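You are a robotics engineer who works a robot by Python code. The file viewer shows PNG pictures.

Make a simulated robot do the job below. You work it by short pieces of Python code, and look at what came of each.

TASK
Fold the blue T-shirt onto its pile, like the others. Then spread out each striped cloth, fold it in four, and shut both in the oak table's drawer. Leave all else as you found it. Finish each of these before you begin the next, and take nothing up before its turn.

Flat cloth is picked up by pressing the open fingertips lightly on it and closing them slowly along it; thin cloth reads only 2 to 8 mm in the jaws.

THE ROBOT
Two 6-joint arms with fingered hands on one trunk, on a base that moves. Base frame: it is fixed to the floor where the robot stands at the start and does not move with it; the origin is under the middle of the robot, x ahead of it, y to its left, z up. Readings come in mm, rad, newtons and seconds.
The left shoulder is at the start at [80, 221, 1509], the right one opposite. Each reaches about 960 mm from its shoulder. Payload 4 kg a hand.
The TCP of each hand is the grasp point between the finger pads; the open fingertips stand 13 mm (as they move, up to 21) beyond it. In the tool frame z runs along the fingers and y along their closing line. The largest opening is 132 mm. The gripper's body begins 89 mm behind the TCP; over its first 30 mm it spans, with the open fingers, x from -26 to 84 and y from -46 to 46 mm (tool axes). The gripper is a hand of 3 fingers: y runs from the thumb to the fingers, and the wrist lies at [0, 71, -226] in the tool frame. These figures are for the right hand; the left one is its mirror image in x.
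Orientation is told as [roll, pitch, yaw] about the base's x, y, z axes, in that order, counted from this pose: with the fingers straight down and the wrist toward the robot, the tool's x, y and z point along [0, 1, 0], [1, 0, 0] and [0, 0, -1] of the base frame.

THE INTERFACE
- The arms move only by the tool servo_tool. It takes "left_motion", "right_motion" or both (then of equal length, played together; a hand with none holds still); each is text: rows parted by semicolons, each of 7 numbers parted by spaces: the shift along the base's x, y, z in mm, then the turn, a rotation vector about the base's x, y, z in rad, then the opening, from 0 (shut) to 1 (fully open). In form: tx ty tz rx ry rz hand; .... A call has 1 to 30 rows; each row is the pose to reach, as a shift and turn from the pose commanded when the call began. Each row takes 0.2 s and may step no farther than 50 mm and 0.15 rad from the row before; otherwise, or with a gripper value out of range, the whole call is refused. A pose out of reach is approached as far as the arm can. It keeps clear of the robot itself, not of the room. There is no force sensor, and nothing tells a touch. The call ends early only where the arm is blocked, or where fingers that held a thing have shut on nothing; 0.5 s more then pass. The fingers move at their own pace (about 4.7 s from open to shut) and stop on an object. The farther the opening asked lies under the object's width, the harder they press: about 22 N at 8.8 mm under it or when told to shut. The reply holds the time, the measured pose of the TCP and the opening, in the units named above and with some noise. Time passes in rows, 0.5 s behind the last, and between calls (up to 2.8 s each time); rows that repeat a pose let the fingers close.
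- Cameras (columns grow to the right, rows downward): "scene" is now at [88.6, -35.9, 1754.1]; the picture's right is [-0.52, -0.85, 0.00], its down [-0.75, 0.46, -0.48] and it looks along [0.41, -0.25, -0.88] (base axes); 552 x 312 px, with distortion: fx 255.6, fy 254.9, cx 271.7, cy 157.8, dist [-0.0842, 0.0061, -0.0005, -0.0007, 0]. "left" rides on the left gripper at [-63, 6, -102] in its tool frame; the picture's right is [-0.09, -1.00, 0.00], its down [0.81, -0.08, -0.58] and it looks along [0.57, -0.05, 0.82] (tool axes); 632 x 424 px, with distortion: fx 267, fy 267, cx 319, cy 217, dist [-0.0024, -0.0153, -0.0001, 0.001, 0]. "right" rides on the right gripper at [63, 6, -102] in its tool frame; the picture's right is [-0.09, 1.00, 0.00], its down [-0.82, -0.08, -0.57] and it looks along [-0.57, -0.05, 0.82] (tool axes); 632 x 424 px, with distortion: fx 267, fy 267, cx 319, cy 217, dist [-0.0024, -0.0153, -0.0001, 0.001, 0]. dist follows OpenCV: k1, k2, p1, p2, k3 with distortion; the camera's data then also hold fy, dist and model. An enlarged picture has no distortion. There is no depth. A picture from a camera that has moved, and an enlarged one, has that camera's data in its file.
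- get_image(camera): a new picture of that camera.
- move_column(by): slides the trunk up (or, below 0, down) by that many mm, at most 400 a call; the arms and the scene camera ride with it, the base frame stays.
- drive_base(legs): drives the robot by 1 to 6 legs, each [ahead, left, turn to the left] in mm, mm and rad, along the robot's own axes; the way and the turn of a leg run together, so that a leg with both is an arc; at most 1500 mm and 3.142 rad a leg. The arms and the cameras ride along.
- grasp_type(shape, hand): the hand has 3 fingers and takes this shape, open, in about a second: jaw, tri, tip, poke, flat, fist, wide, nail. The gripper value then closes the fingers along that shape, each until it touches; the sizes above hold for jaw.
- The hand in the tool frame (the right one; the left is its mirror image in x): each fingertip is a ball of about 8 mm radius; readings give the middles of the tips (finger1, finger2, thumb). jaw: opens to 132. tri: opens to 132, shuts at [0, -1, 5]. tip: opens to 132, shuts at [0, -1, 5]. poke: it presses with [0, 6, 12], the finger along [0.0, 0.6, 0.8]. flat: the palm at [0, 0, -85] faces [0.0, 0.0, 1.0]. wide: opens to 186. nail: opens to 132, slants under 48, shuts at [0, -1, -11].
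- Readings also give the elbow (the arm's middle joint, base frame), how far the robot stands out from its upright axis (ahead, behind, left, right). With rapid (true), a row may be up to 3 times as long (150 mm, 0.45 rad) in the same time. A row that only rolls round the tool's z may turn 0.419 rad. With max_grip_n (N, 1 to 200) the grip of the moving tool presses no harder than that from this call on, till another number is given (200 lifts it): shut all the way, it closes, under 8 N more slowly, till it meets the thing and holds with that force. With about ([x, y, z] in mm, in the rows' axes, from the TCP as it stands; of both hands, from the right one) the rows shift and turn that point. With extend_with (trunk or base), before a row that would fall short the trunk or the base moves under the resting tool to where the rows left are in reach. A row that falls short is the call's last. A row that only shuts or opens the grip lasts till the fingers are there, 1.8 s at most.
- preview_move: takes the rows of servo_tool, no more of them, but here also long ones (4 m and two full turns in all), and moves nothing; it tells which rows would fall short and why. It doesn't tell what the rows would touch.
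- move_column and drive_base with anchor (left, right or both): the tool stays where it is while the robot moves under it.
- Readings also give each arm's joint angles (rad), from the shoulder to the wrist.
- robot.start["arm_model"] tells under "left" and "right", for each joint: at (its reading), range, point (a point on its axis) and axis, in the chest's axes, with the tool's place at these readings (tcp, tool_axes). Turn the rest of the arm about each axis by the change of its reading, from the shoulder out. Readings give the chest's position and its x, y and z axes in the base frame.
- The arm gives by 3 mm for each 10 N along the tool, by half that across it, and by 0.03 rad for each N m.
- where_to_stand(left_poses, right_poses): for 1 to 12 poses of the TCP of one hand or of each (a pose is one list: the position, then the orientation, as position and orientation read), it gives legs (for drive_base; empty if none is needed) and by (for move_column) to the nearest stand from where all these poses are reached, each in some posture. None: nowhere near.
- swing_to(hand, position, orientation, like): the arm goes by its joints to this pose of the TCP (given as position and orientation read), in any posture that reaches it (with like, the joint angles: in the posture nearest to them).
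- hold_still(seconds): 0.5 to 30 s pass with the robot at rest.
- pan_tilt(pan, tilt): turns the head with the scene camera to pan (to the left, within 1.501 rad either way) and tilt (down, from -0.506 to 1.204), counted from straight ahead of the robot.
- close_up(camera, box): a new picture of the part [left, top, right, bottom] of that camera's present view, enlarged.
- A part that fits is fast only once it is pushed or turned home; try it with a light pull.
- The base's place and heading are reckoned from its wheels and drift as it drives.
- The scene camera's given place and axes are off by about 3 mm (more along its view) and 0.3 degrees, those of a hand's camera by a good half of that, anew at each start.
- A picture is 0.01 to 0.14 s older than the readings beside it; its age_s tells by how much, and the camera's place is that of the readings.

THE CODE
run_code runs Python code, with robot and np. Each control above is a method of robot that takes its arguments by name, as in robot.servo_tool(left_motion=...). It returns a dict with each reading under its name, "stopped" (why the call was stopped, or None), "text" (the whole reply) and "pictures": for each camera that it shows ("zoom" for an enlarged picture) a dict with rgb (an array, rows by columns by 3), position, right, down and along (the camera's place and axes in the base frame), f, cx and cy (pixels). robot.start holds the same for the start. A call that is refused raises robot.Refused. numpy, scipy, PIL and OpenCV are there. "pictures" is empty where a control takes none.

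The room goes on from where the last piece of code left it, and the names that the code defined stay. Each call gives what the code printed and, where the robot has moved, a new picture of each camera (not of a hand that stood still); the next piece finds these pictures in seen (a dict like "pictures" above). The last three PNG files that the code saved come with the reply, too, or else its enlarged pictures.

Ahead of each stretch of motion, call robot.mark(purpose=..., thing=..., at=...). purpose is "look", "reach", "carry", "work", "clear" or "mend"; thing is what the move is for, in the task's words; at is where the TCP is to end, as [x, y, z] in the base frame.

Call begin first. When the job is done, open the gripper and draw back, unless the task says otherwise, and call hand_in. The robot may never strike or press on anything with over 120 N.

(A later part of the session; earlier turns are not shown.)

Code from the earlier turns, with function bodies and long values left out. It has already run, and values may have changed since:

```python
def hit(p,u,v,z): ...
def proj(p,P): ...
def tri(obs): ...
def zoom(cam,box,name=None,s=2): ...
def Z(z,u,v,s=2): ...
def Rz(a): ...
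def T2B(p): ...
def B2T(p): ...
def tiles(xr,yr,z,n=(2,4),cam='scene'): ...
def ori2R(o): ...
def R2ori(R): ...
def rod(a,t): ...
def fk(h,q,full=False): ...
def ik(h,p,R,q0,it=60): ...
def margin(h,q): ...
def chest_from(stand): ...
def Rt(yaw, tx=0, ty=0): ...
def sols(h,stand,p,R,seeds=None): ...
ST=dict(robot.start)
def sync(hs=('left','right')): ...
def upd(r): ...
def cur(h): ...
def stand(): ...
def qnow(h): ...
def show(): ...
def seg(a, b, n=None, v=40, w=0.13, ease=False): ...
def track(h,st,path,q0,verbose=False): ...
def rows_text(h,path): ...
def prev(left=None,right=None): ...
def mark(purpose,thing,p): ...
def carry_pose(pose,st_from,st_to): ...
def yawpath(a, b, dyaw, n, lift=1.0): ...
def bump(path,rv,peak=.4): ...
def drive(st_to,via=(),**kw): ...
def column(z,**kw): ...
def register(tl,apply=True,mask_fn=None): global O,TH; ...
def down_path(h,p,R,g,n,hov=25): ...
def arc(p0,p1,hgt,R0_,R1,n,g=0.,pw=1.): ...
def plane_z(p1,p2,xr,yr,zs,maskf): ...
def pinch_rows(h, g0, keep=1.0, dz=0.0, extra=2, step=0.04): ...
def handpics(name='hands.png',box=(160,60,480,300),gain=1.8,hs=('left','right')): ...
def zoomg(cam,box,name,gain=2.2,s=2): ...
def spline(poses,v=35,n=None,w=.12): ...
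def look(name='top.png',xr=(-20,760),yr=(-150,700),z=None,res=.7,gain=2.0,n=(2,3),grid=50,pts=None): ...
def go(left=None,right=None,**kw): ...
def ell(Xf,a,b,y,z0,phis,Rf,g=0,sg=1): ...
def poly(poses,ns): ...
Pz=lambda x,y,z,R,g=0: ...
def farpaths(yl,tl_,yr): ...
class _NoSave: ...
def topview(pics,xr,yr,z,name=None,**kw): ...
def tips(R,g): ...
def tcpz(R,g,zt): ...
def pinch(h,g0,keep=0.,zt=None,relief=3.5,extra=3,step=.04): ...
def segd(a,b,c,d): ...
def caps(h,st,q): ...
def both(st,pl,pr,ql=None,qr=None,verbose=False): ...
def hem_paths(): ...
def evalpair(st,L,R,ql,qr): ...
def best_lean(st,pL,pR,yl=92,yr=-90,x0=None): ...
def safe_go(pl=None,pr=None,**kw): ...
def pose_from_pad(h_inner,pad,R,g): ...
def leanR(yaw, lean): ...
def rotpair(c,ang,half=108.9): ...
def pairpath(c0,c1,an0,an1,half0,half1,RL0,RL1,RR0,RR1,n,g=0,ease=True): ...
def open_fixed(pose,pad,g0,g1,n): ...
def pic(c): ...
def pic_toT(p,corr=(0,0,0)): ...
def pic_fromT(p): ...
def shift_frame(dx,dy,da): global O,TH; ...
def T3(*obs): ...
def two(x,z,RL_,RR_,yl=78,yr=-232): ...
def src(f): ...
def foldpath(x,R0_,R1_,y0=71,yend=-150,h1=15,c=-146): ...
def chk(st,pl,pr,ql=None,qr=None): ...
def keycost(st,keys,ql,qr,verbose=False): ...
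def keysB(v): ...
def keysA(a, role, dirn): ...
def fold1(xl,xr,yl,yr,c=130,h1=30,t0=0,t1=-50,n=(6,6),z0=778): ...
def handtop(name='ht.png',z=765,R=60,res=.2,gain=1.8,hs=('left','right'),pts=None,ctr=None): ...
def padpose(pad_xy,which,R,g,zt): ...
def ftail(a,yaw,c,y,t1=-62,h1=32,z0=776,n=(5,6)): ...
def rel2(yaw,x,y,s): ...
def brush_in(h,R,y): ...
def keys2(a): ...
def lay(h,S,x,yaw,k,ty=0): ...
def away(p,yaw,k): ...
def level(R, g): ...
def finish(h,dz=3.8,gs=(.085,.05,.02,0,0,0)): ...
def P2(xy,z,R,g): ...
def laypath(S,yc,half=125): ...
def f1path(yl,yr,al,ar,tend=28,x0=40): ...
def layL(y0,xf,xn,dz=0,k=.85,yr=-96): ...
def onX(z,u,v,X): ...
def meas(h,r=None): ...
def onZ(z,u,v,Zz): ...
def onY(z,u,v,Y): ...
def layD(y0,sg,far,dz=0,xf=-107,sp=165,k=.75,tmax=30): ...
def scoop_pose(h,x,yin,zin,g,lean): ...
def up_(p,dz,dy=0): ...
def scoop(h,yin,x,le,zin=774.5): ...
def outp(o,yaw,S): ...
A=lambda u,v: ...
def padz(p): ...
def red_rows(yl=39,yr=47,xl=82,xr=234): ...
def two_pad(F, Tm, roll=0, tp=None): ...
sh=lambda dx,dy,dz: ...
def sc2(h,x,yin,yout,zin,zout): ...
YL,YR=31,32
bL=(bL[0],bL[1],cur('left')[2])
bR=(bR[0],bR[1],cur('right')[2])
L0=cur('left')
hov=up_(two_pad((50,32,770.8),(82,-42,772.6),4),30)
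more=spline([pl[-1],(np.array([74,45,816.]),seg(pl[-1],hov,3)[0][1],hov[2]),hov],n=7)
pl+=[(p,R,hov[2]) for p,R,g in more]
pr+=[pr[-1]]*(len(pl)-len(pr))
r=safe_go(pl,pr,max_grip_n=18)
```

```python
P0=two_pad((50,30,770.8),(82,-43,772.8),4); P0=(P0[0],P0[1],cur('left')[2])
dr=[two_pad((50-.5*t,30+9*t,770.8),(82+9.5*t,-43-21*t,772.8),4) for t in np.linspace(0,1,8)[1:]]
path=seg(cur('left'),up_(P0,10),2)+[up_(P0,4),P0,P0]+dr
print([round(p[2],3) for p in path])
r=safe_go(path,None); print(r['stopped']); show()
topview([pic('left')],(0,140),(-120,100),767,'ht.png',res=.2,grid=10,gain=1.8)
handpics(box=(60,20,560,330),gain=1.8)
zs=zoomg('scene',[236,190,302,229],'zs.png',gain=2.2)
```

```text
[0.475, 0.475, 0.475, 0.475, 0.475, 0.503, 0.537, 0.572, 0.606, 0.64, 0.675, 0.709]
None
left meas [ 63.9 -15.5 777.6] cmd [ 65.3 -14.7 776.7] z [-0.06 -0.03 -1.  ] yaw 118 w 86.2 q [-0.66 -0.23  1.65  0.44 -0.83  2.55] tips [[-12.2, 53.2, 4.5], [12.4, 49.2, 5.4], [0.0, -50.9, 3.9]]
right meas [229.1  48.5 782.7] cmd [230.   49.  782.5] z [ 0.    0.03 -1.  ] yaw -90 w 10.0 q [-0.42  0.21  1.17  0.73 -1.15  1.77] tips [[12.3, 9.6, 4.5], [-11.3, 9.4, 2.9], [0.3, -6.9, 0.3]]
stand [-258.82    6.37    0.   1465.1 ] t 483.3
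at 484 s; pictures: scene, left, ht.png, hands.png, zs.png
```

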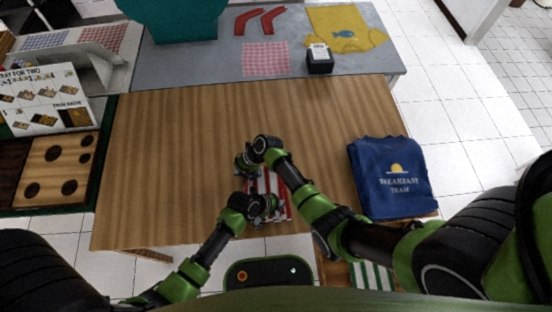

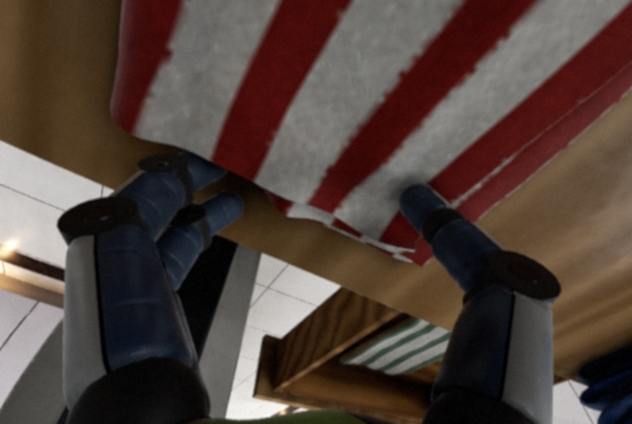

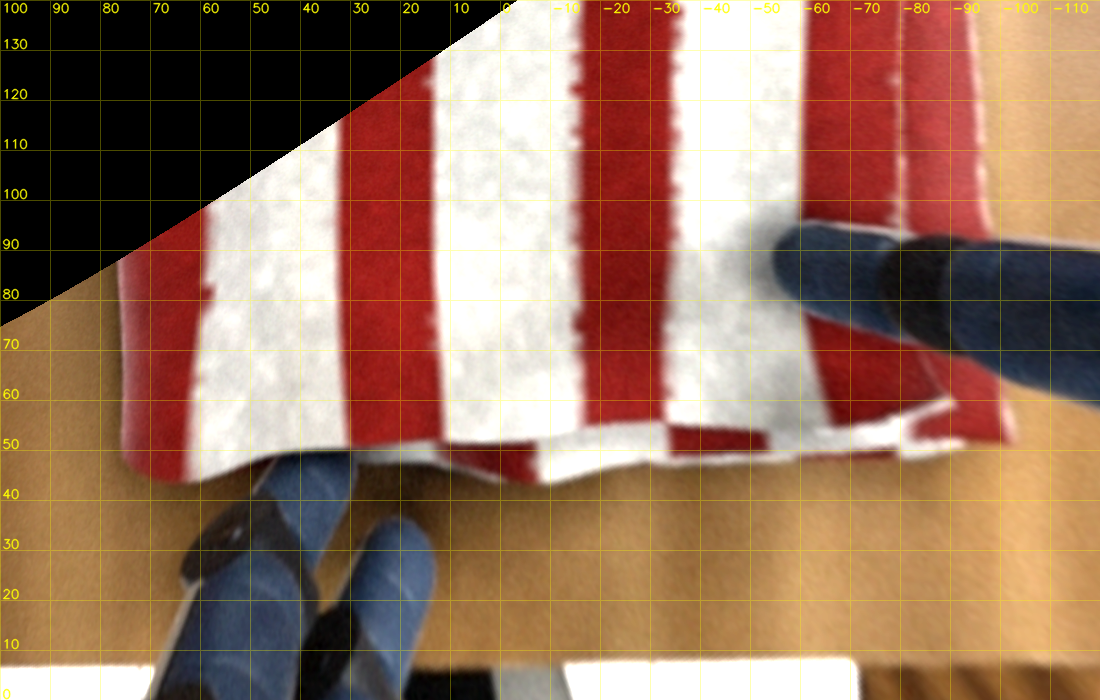

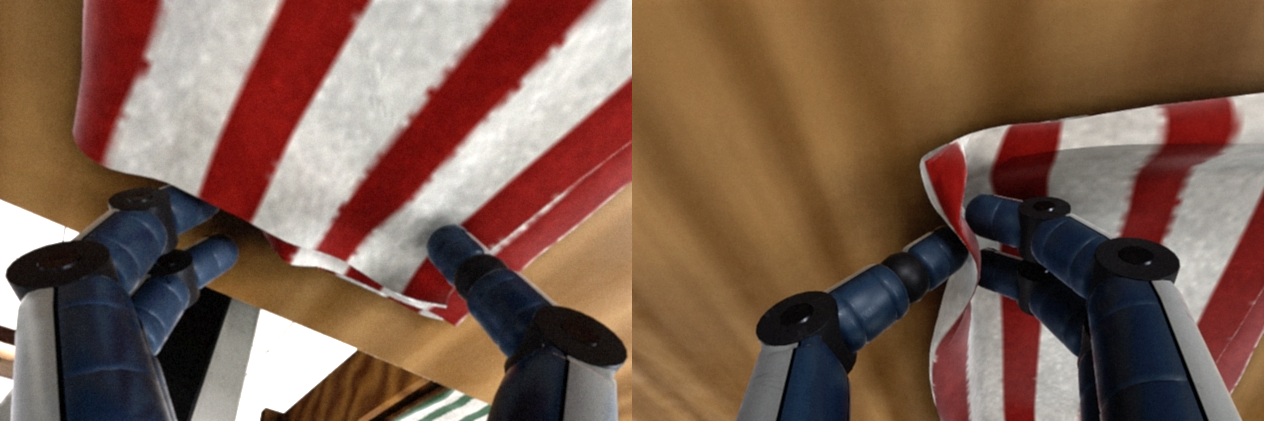

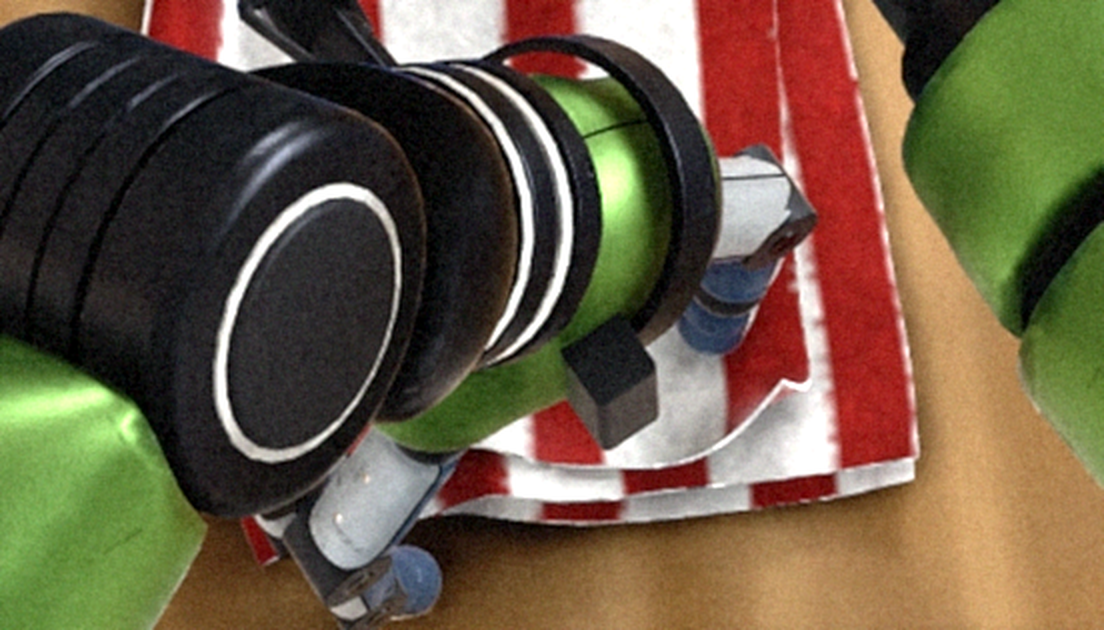

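```python
dr=[two_pad((49.5,39,771),(91.5+4.5*t,-64-10*t,773.4),4) for t in (.34,.67,1)]
r=safe_go(dr,None); print(r['stopped']); show()
topview([pic('left')],(0,140),(-120,100),767,'ht.png',res=.2,grid=10,gain=1.8)
zs=zoomg('scene',[236,190,302,229],'zs.png',gain=2.2)
```

```text
None
left meas [ 66.1 -20.4 777.1] cmd [ 67.5 -19.7 777.1] z [-0.06 -0.04 -1.  ] yaw 118 w 109.5 q [-0.67 -0.22  1.64  0.43 -0.83  2.56] tips [[-11.8, 64.0, 4.9], [11.8, 60.3, 6.3], [0.5, -66.1, 2.5]]
right meas [229.1  48.5 782.7] cmd [230.   49.  782.5] z [ 0.    0.03 -1.  ] yaw -90 w 10.0 q [-0.42  0.21  1.17  0.73 -1.15  1.77] tips [[12.3, 9.6, 4.5], [-11.3, 9.4, 2.9], [0.3, -6.9, 0.3]]
stand [-258.85    6.46    0.   1465.1 ] t 485.0
at 485 s; pictures: scene, left, ht.png, zs.png
```

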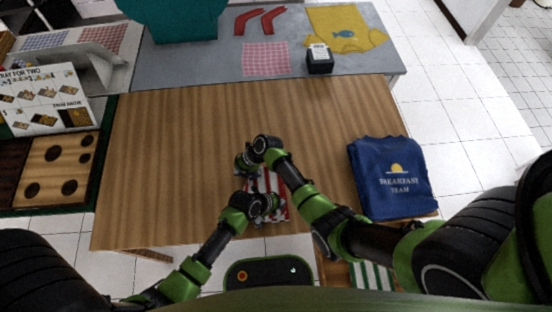

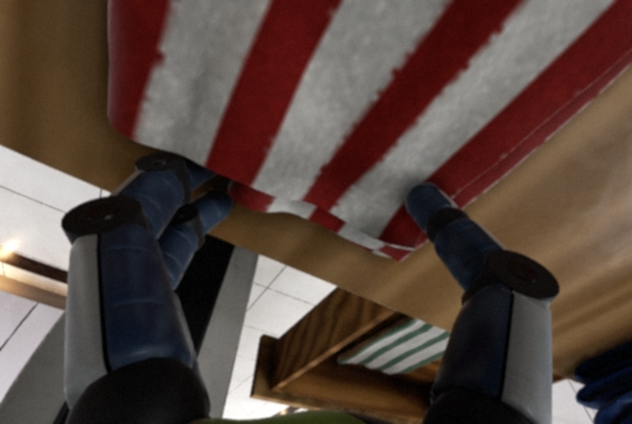

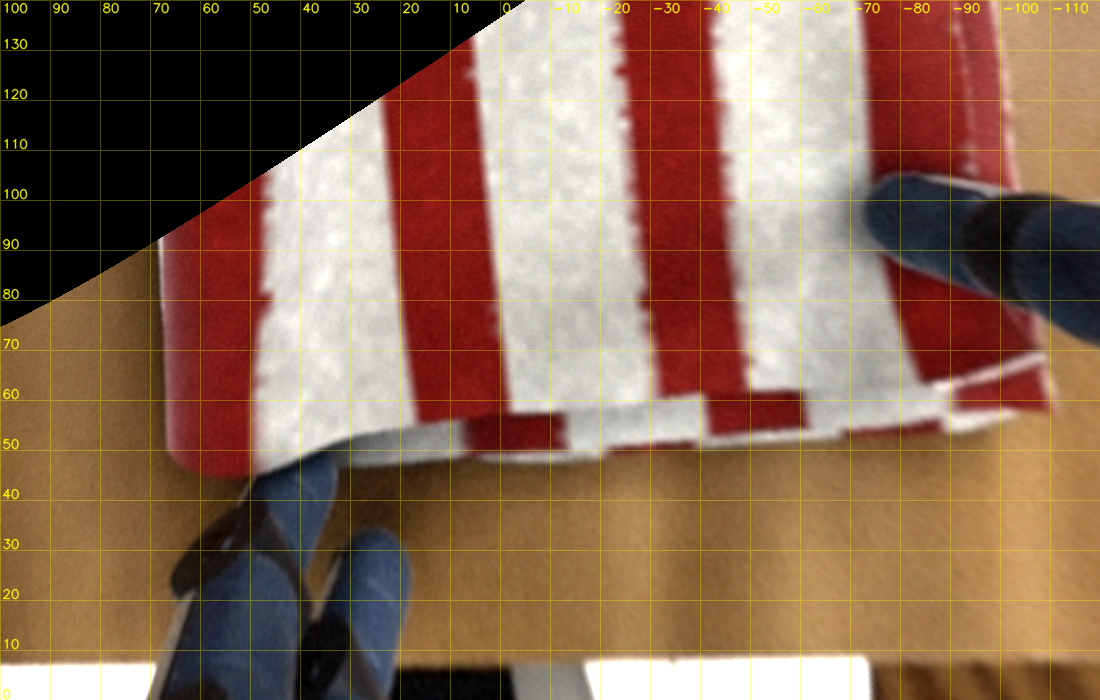

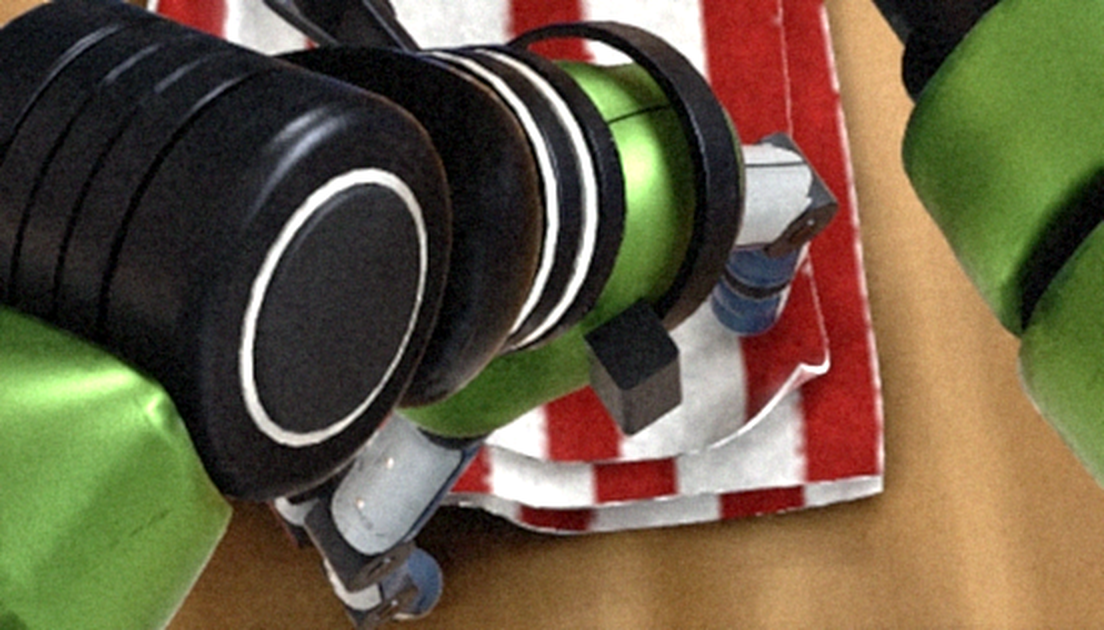

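```python
c=cur('left'); g=c[2]
sh=lambda dx,dy,dz:(c[0]+np.array([dx,dy,dz]),c[1],g)
st=[sh(0,0,2.5),sh(-8,-4,3),sh(-16,-8,3),sh(-25,-13,3.5),sh(-33,-17,6),sh(-38,-17,22)]
hovL=Pz(86,62,822,Rt(90,-3),.3)
back=spline([st[-1],(np.array([42,5,826.]),seg(st[-1],hovL,2)[0][1],.3),hovL],n=10)
back=[(p,R,.3) for p,R,_ in back]
path=st+back
both(stand(),path,[cur('right')]*len(path),qnow('left'),qnow('right'))
mark('reach','folded red striped cloth',(86,55,782))
r=safe_go(path,None); print(r['stopped']); show()
topview([pic('left')],(0,160),(-120,120),770,'ht.png',res=.22,grid=10,gain=1.8)
zs=zoomg('scene',[236,190,302,229],'zs.png',gain=2.2)
zl=zoomg('left',[270,130,390,230],'zl.png',gain=2.0)
```

```text
left err 0.0 margin [1.07 0.83 0.71 2.13 0.67 0.27] |q6|min 0.79 dq 0.1 elbow z 1091 elbow |y| behind None
   right err 0.0 margin [1.45 1.38 1.12 2.13 0.86 1.25] |q6|min 1.15 dq 0.0 elbow z 1109 elbow |y| behind None
   clear 19 at 15 of 16
None
left meas [ 85.1  61.3 822.7] cmd [ 86.  62. 822.] z [ 0.   -0.05 -1.  ] yaw 90 w 39.2 q [-0.31 -0.27  1.81  0.73 -1.34  1.78] tips [[-12.8, 27.9, 4.8], [12.5, 27.8, 5.1], [0.2, -28.0, 4.1]]
right meas [229.2  48.6 782.6] cmd [230.   49.  782.5] z [ 0.    0.03 -1.  ] yaw -90 w 10.0 q [-0.42  0.21  1.17  0.73 -1.15  1.77] tips [[12.3, 9.6, 4.5], [-11.3, 9.4, 2.9], [0.3, -6.9, 0.3]]
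stand [-258.48    6.61    0.   1465.1 ] t 489.2
at 489 s; pictures: scene, left, ht.png, zs.png, zl.png
```

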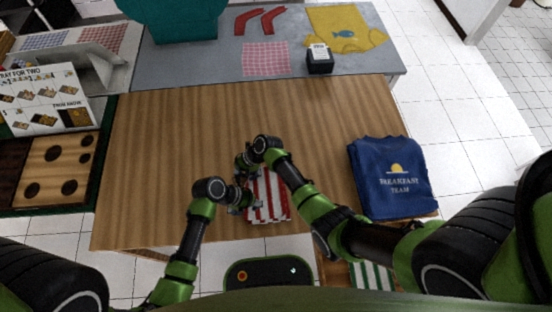

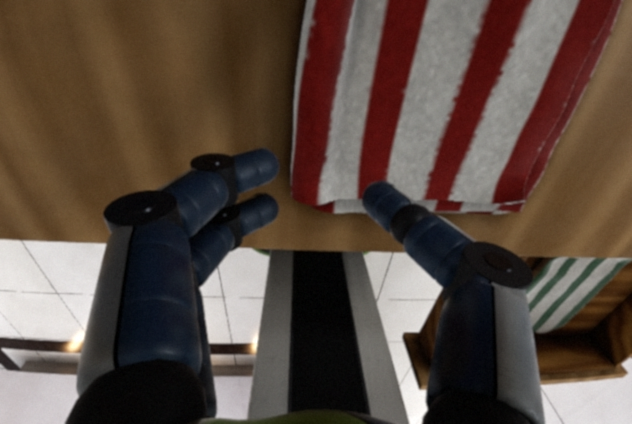

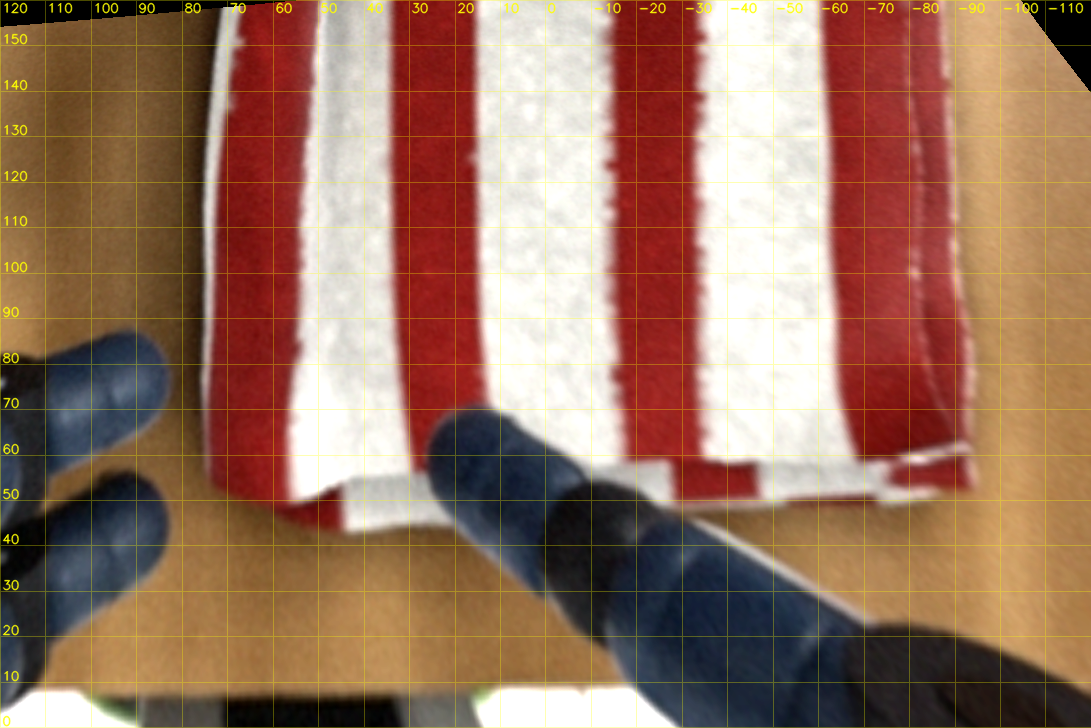

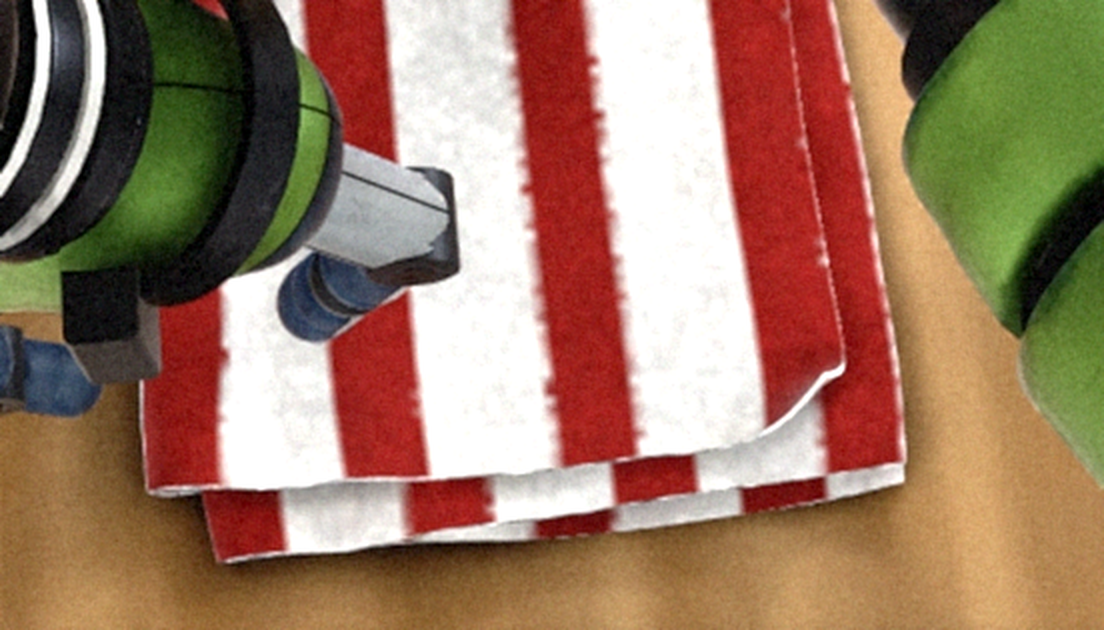

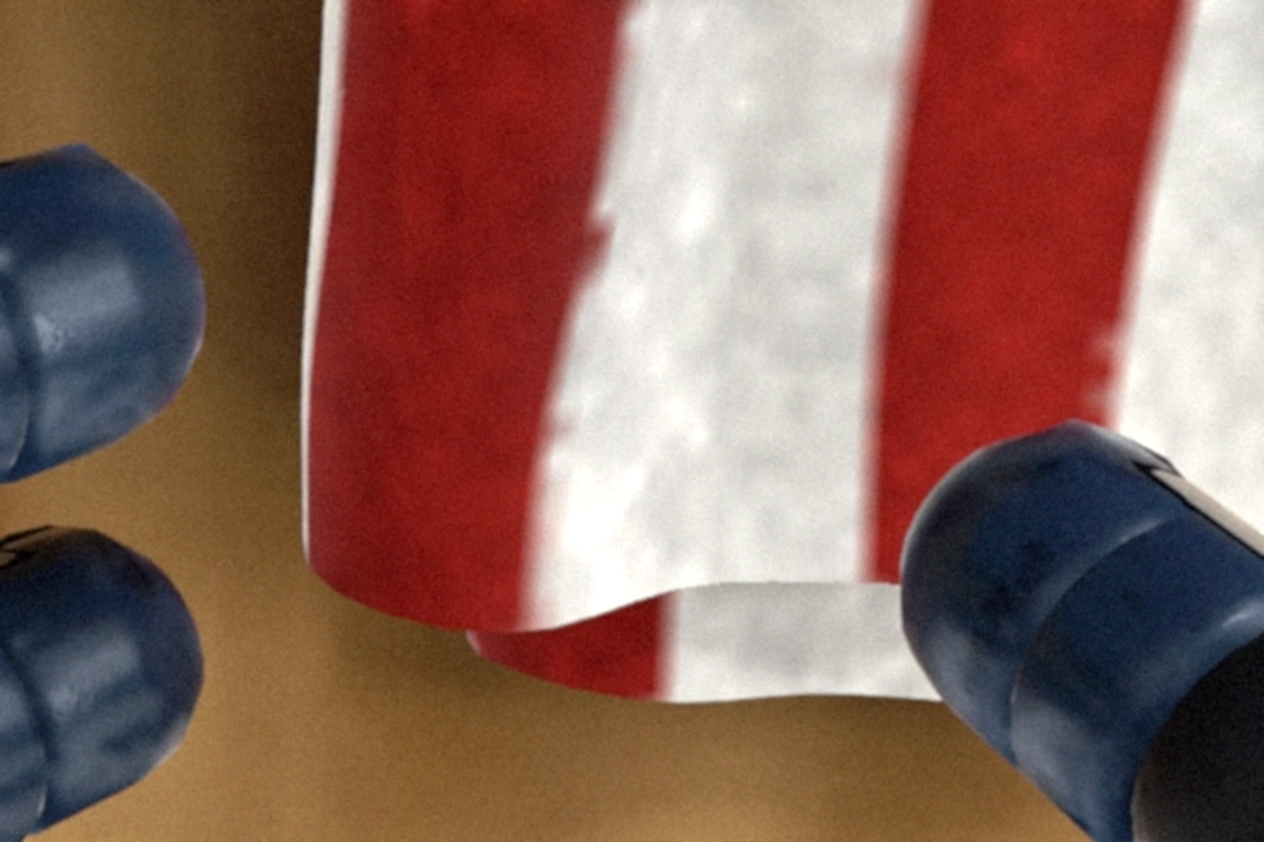

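```python
XL=85
b=sc2('left',XL,51,89,778.5,772)
print(b[0].round(1),round(b[2],3),padz(b))
g_=b[2]
dn=[(np.array([85.5,66,808.]),seg(cur('left'),b,3)[0][1],g_+.06),(b[0]+[0,0,14],seg(cur('left'),b,3)[1][1],g_),up_(b,5),b]
cl=[sc2('left',XL,51,51+d,778.5,zo) for d,zo in[(33.5,772.3),(29,773.3),(24.5,775)]]
last=sc2('left',XL,51,51+18,779,777); last=(last[0],last[1],0)
for p in cl+[last]: print(p[0].round(1),round(p[2],3),np.degrees(np.arcsin(p[1][1,2])).round(1))
path=dn+cl+[last]*3
both(stand(),path,[cur('right')]*len(path),qnow('left'),qnow('right'))
r=safe_go(path,None,max_grip_n=18); print(r['stopped']); show()
handpics(box=(220,90,440,270),hs=('left',))
zs=zoomg('scene',[236,190,302,229],'zs.png',gain=2.2)
zr=zoomg('right',[270,280,420,424],'zr.png',gain=3.0)
```

```text
[ 85.   70.9 779.6] 0.159 (array([ 85. ,  88.4, 772. ]), array([ 85. ,  51. , 778.5]))
[ 85.   68.7 779.7] 0.125 -9.5
[ 85.   66.5 780.2] 0.091 -8.9
[ 85.   64.1 781.1] 0.057 -6.6
[ 85.   60.8 782.4] 0 -4.1
   left err 0.0 margin [1.57 0.89 0.82 1.98 0.68 1.3 ] |q6|min 1.26 dq 0.08 elbow z 1092 elbow |y| behind None
   right err 0.0 margin [1.45 1.38 1.12 2.13 0.86 1.24] |q6|min 1.15 dq 0.0 elbow z 1109 elbow |y| behind None
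   clear 14 at 7 of 10
None
left meas [ 84.4  59.9 783.7] cmd [ 85.   60.8 782.4] z [ 0.01 -0.07 -1.  ] yaw 90 w 0.0 q [-0.3  -0.25  1.67  0.77 -1.25  1.68] tips [[-11.9, 3.9, 5.9], [11.1, 5.0, 6.3], [-0.1, -7.6, 6.2]]
right meas [228.6  48.6 782.5] cmd [230.   49.  782.5] z [ 0.    0.03 -1.  ] yaw -90 w 10.0 q [-0.42  0.21  1.17  0.73 -1.15  1.77] tips [[12.3, 9.6, 4.5], [-11.3, 9.4, 2.9], [0.3, -6.9, 0.3]]
stand [-258.83    6.68    0.   1465.1 ] t 491.8
at 492 s; pictures: scene, left, hands.png, zs.png, zr.png
```

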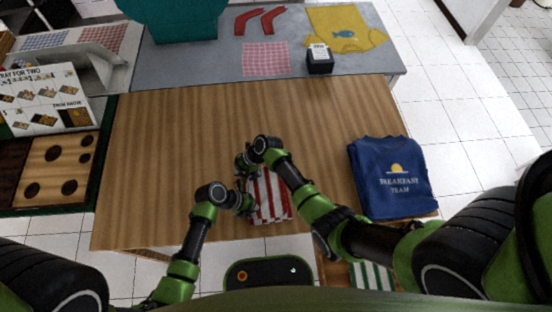

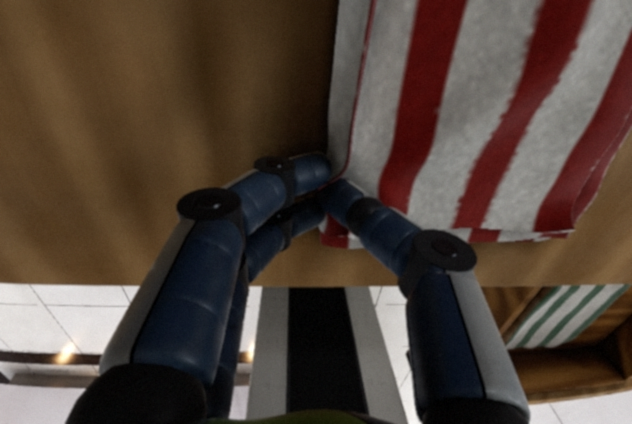

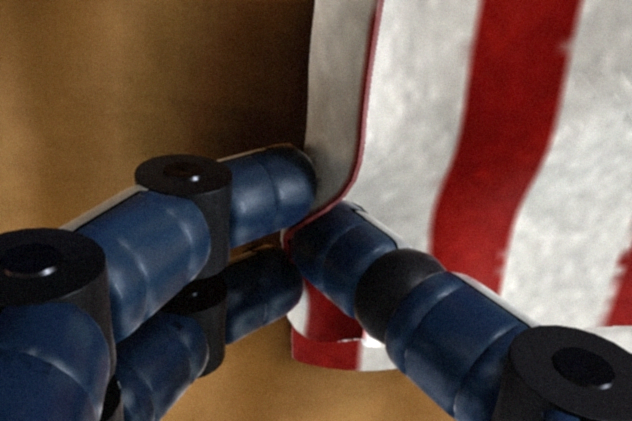

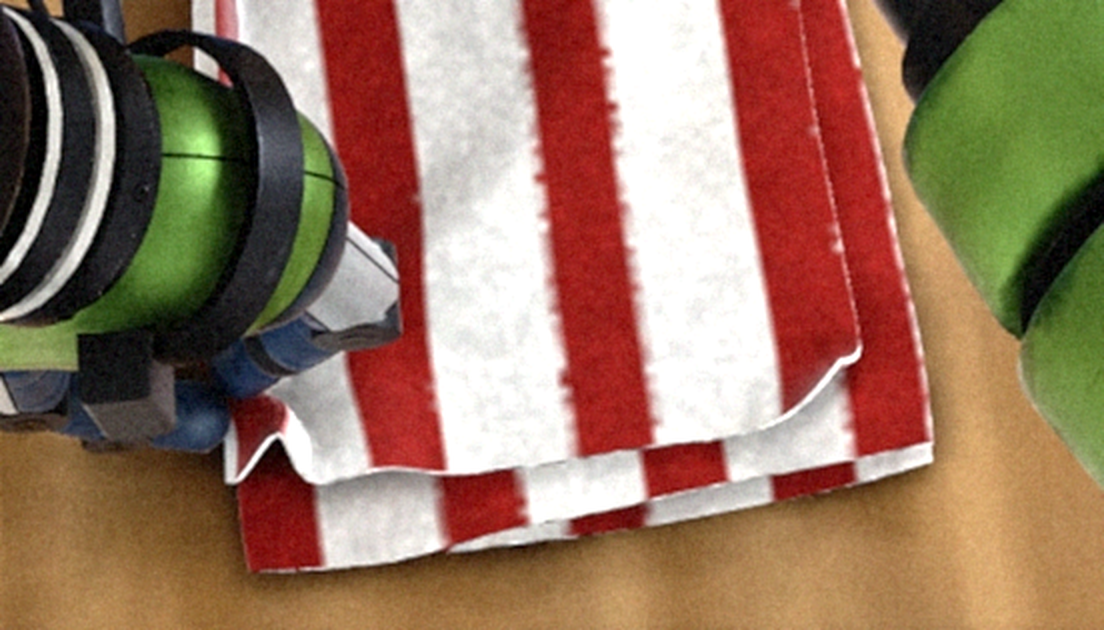

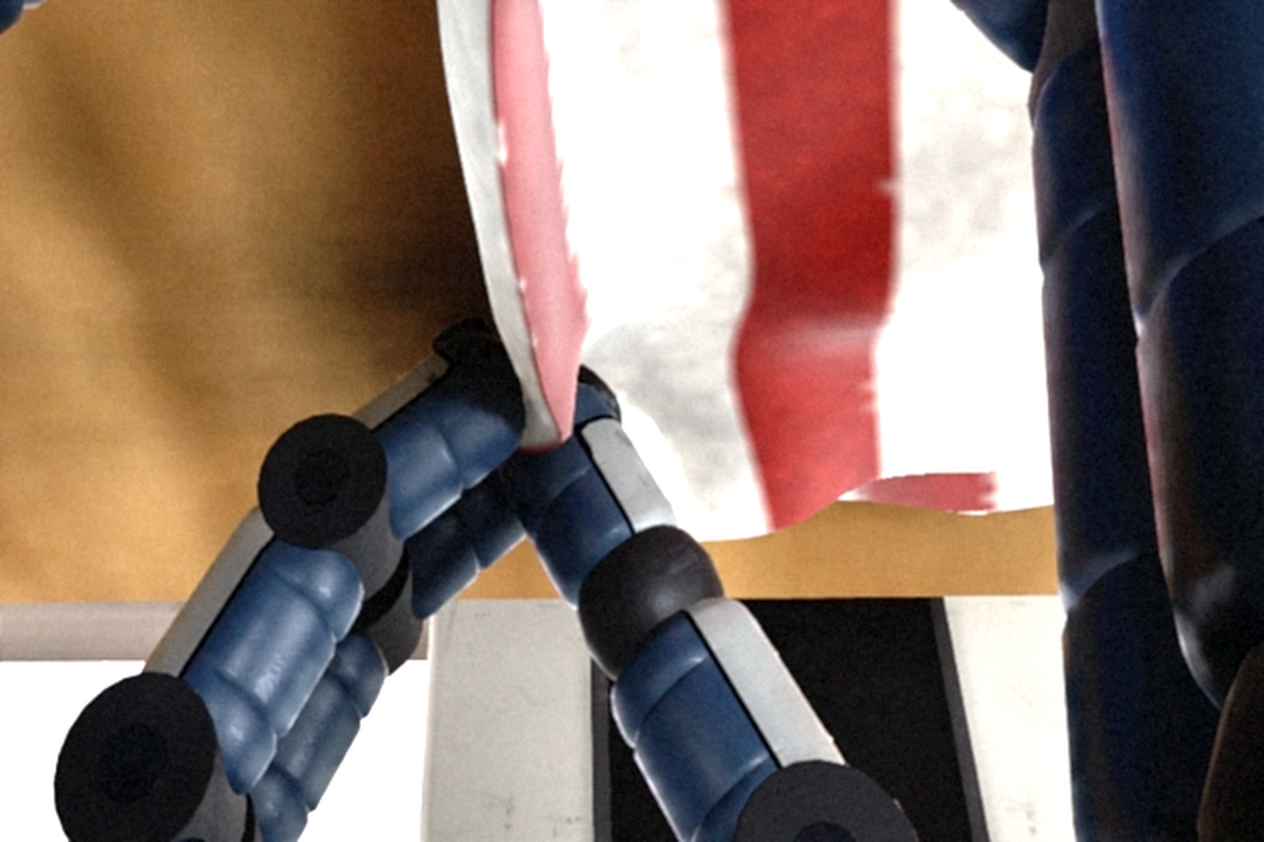

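```python
pl=[Pz(XL,y,z,Rt(90,t)) for y,z,t in[(60,790,-6),(56,799,-9),(49,806,-12),(41,811,-14),(35,813,-15)]]
pr=[Pz(230,y,z,Rt(-90,t)) for y,z,t in[(48,787,0),(44,793,-3),(38,799,-6),(31,804,-8),(27,806,-10)]]
both(stand(),pl,pr,qnow('left'),qnow('right'))
r=safe_go(pl,pr,max_grip_n=18); print(r['stopped']); show()
handpics(box=(220,90,440,270),hs=('left',))
zs=zoomg('scene',[236,190,302,229],'zs.png',gain=2.2)
zr=zoomg('right',[250,220,430,424],'zr.png',gain=2.4)
```

```text
left err 0.0 margin [1.59 0.89 0.86 1.89 0.7  1.34] |q6|min 1.28 dq 0.05 elbow z 1092 elbow |y| behind None
   right err 0.0 margin [1.4  1.38 1.13 2.17 0.75 1.06] |q6|min 1.16 dq 0.06 elbow z 1109 elbow |y| behind None
   clear 12 at 4 of 5
None
left meas [ 83.9  33.9 813.7] cmd [ 85.  35. 813.] z [ 0.   -0.26 -0.97] yaw 90 w 0.0 q [-0.26 -0.27  1.72  0.96 -1.29  1.61] tips [[-11.9, 3.9, 5.9], [11.9, 4.1, 5.2], [-0.5, -7.1, 4.5]]
right meas [228.6  26.4 806.1] cmd [230.  27. 806.] z [-0.   -0.17 -0.99] yaw -90 w 10.0 q [-0.47  0.22  1.26  0.49 -1.26  1.95] tips [[12.3, 9.6, 4.5], [-11.3, 9.4, 2.9], [0.3, -6.9, 0.3]]
stand [-258.74    6.72    0.   1465.1 ] t 493.7
at 494 s; pictures: scene, right, left, hands.png, zs.png, zr.png
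```

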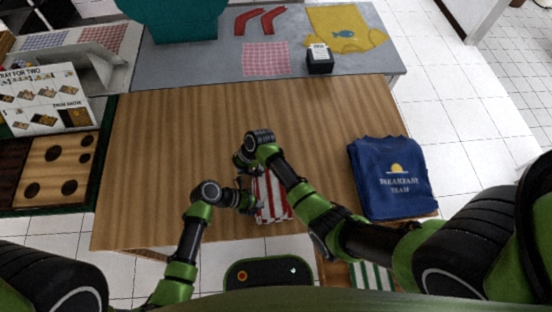

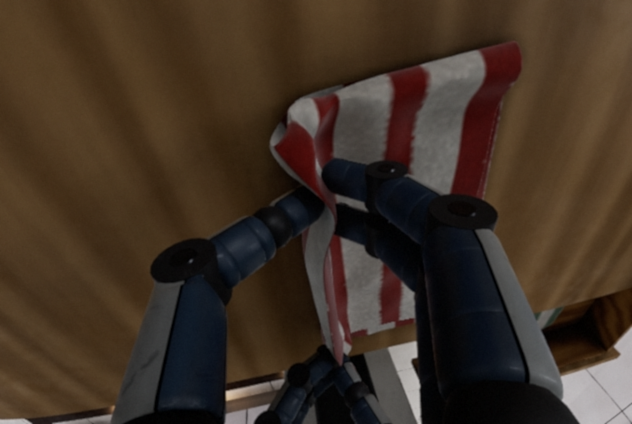

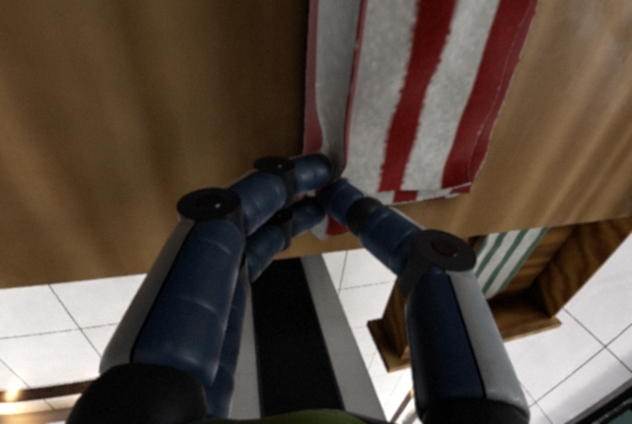

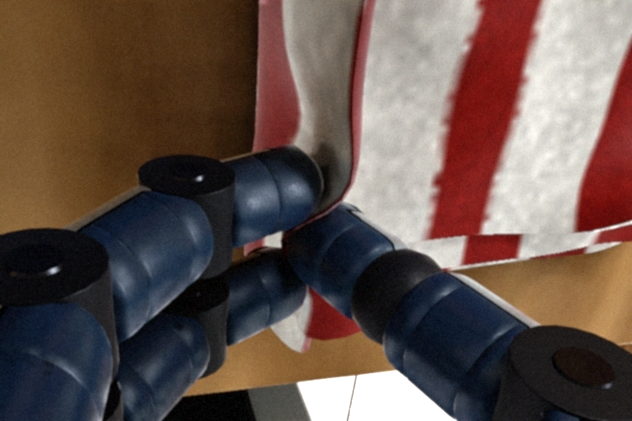

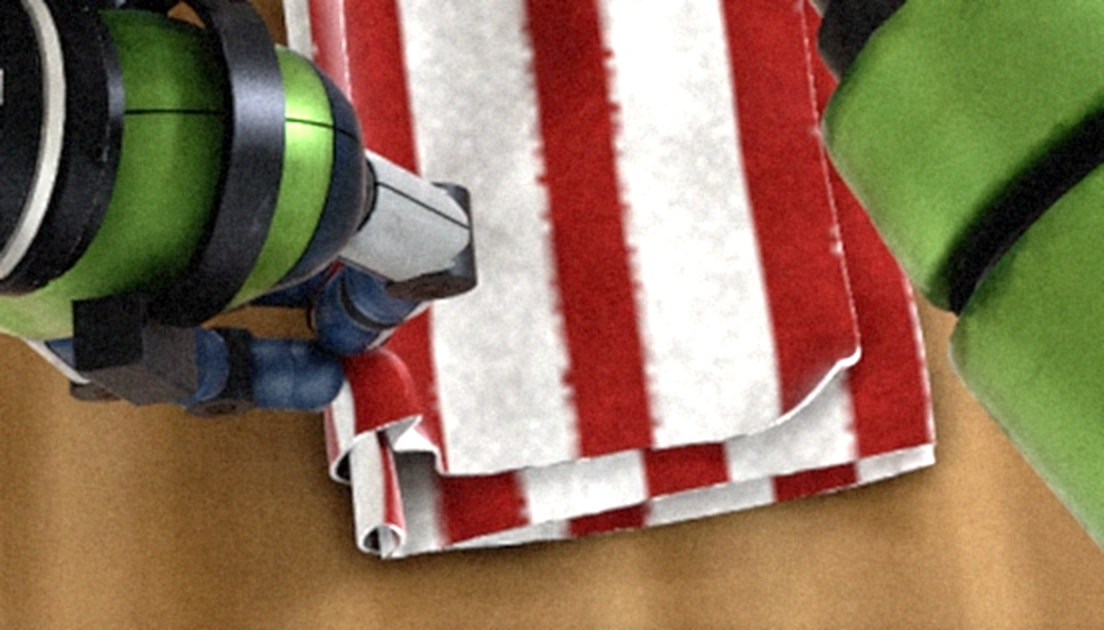

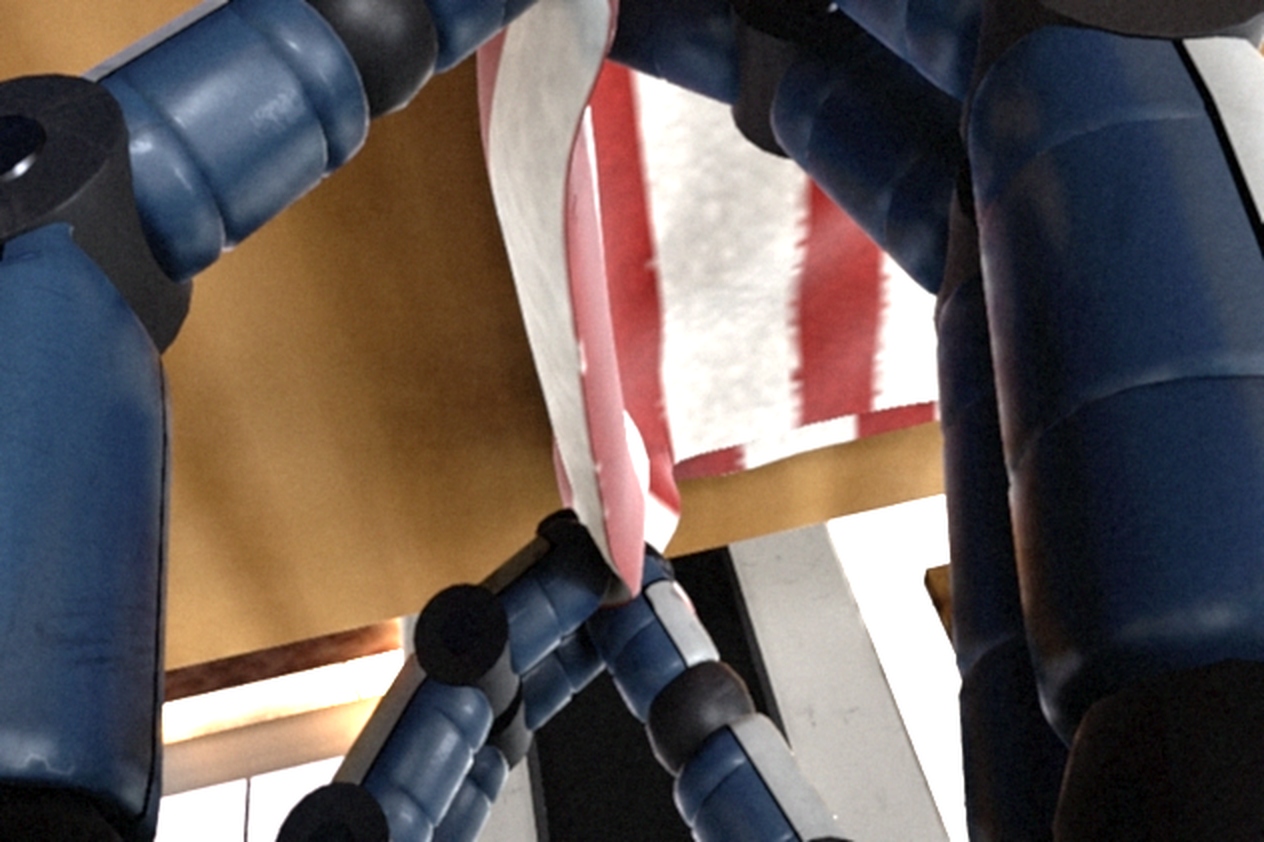

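```python
zs=zoomg('scene',[246,208,276,226],'zs.png',gain=2.2)
zl=zoomg('left',[295,190,375,250],'zl.png',gain=2.2)
```

```text
at 494 s; pictures: zs.png, zl.png
```

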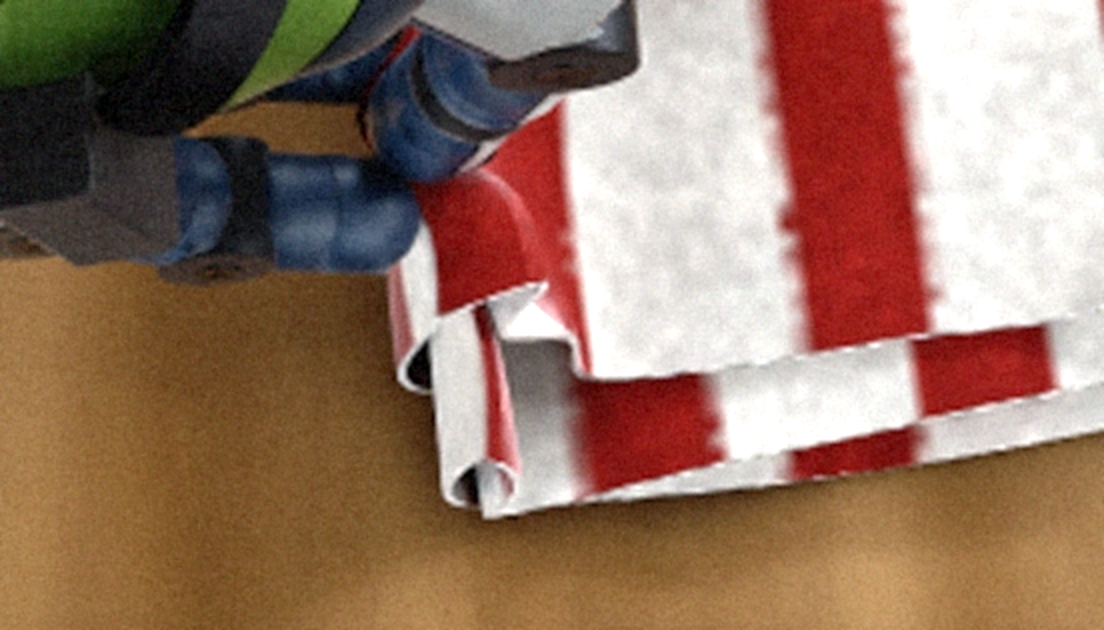

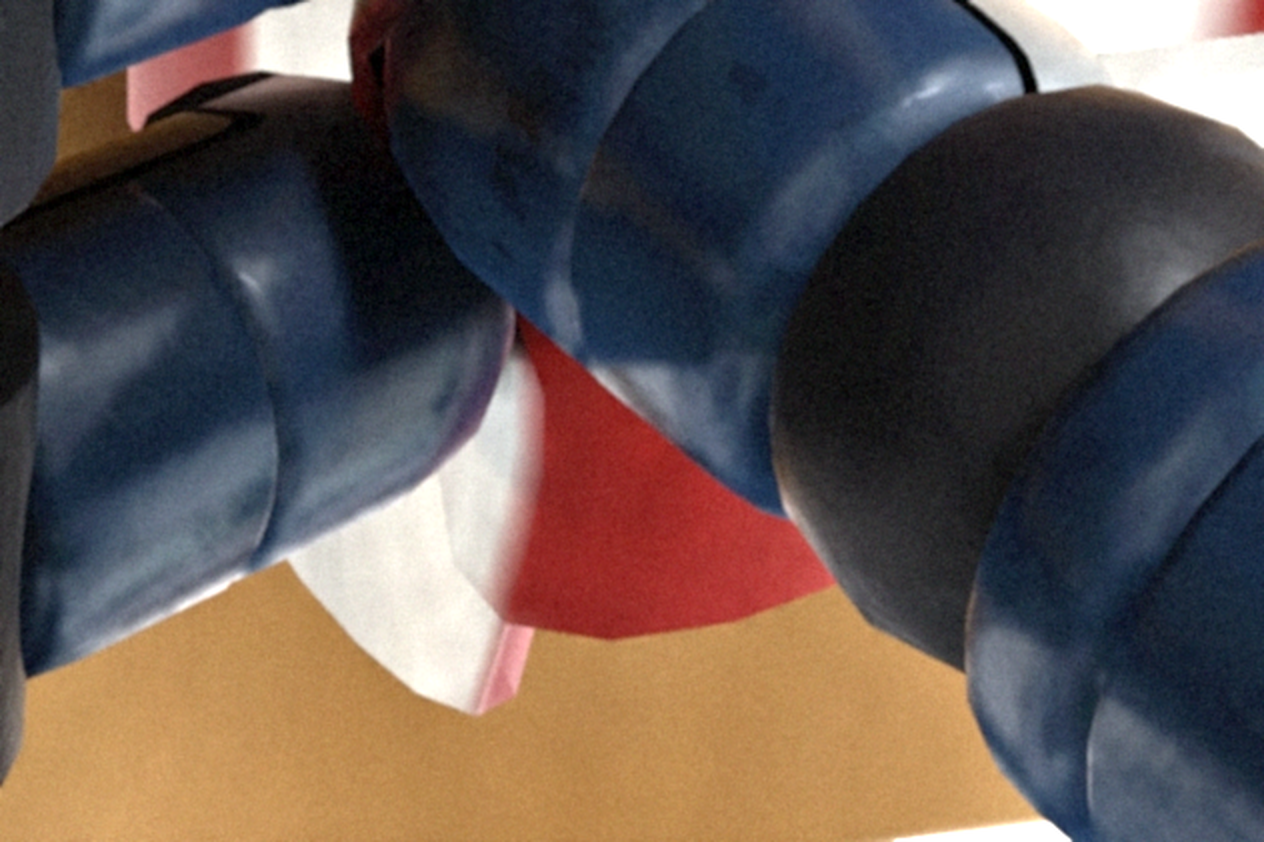

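```python
zs2=dict(zs); zs2['position']=np.array(zs['position'])+(T2B([0,-6.5,0])-T2B([0,0,0]))
print('inner top',T3(Z(zs2,492,461),Z(zl,478,713)))
print('outer hem',T3(Z(zs2,441,318),Z(zl,500,620)))
print('foot',onZ(zs2,400,378,778),onZ(zs2,442,495,775),onZ(zs2,585,377,768))
```

```text
inner top (array([ 42.2,  20.9, 794.3]), array([0., 0.]))
outer hem (array([ 58.8,  25.9, 808. ]), array([0.1, 0.1]))
foot [ 58.5  33.2 778. ] [ 42.6  28.6 775. ] [ 58.6   7.8 768. ]
at 494 s; pictures: none, as the robot has not moved
```

```python
def from_fingers(x,yf,zf,g,t): return pose_from_pad('fingers',(x,yf,zf),Rt(90,t),g)
pl=[Pz(XL,33,819,Rt(90,-15)),Pz(XL,31,823,Rt(90,-15))]
pr=[Pz(230,25,810,Rt(-90,-10)),Pz(230,23,814,Rt(-90,-10))]
f0=padz(pl[-1])[0]; print(f0)
pl+=[from_fingers(XL,f0[1],f0[2],.06,-15),from_fingers(XL,f0[1]+.5,f0[2],.11,-15),from_fingers(XL,38.5,f0[2]-4,.16,-14),from_fingers(XL,39,802,.16,-13),from_fingers(XL,39,791,.16,-12),from_fingers(XL,38.5,782,.16,-11),from_fingers(XL,38,776,.16,-10)]
for p in pl: print(p[0].round(1),padz(p))
pr+=[pr[-1]]*(len(pl)-len(pr))
both(stand(),pl,pr,qnow('left'),qnow('right'))
r=safe_go(pl,pr,max_grip_n=18); print(r['stopped']); show()
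zs=zoomg('scene',[236,190,302,229],'zs.png',gain=2.2)
zl=zoomg('left',[240,110,420,280],'zl.png',gain=2.2)
zr=zoomg('right',[250,220,430,424],'zr.png',gain=2.4)
```

```text
[ 85.   37.5 816.3]
[ 85.  33. 819.] (array([ 85. ,  39.5, 812.3]), array([ 85. ,  23.2, 817.4]))
[ 85.  31. 823.] (array([ 85. ,  37.5, 816.3]), array([ 85. ,  21.2, 821.4]))
[ 85.   27.2 824. ] (array([ 85. ,  37.5, 816.3]), array([ 85. ,  13.6, 823.4]))
[ 85.   24.5 824.9] (array([ 85. ,  38. , 816.3]), array([ 85. ,   7.7, 825.1]))
[ 85.   21.7 821.4] (array([ 85. ,  38.5, 812.3]), array([ 85. ,   1.7, 822.2]))
[ 85.   22.  810.9] (array([ 85.,  39., 802.]), array([ 85. ,   2. , 811.3]))
[ 85.   21.8 799.6] (array([ 85.,  39., 791.]), array([ 85. ,   1.9, 799.6]))
[ 85.   21.2 790.3] (array([ 85. ,  38.5, 782. ]), array([ 85. ,   1.2, 790. ]))
[ 85.   20.6 783.9] (array([ 85.,  38., 776.]), array([ 85. ,   0.6, 783.3]))
   left err 0.0 margin [1.5  0.89 0.83 1.9  0.71 1.32] |q6|min 1.19 dq 0.04 elbow z 1091 elbow |y| behind None
   right err 0.0 margin [1.4  1.37 1.23 2.38 0.72 1.05] |q6|min 1.27 dq 0.02 elbow z 1108 elbow |y| behind None
   clear 9 at 6 of 9
None
left meas [ 84.6  19.4 786.5] cmd [ 85.   20.6 783.9] z [ 0.   -0.17 -0.98] yaw 90 w 21.5 q [-0.36 -0.23  1.63  0.88 -1.18  1.67] tips [[-12.5, 16.5, 5.1], [12.2, 16.6, 4.3], [0.3, -20.9, 4.1]]
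right meas [228.6  22.5 814. ] cmd [230.  23. 814.] z [-0.   -0.17 -0.99] yaw -90 w 9.6 q [-0.46  0.21  1.3   0.49 -1.29  1.96] tips [[12.3, 9.6, 4.5], [-11.3, 9.4, 2.9], [0.3, -6.9, 0.3]]
stand [-259.17    6.44    0.   1465.1 ] t 496.0
at 496 s; pictures: scene, right, left, zs.png, zl.png, zr.png
```

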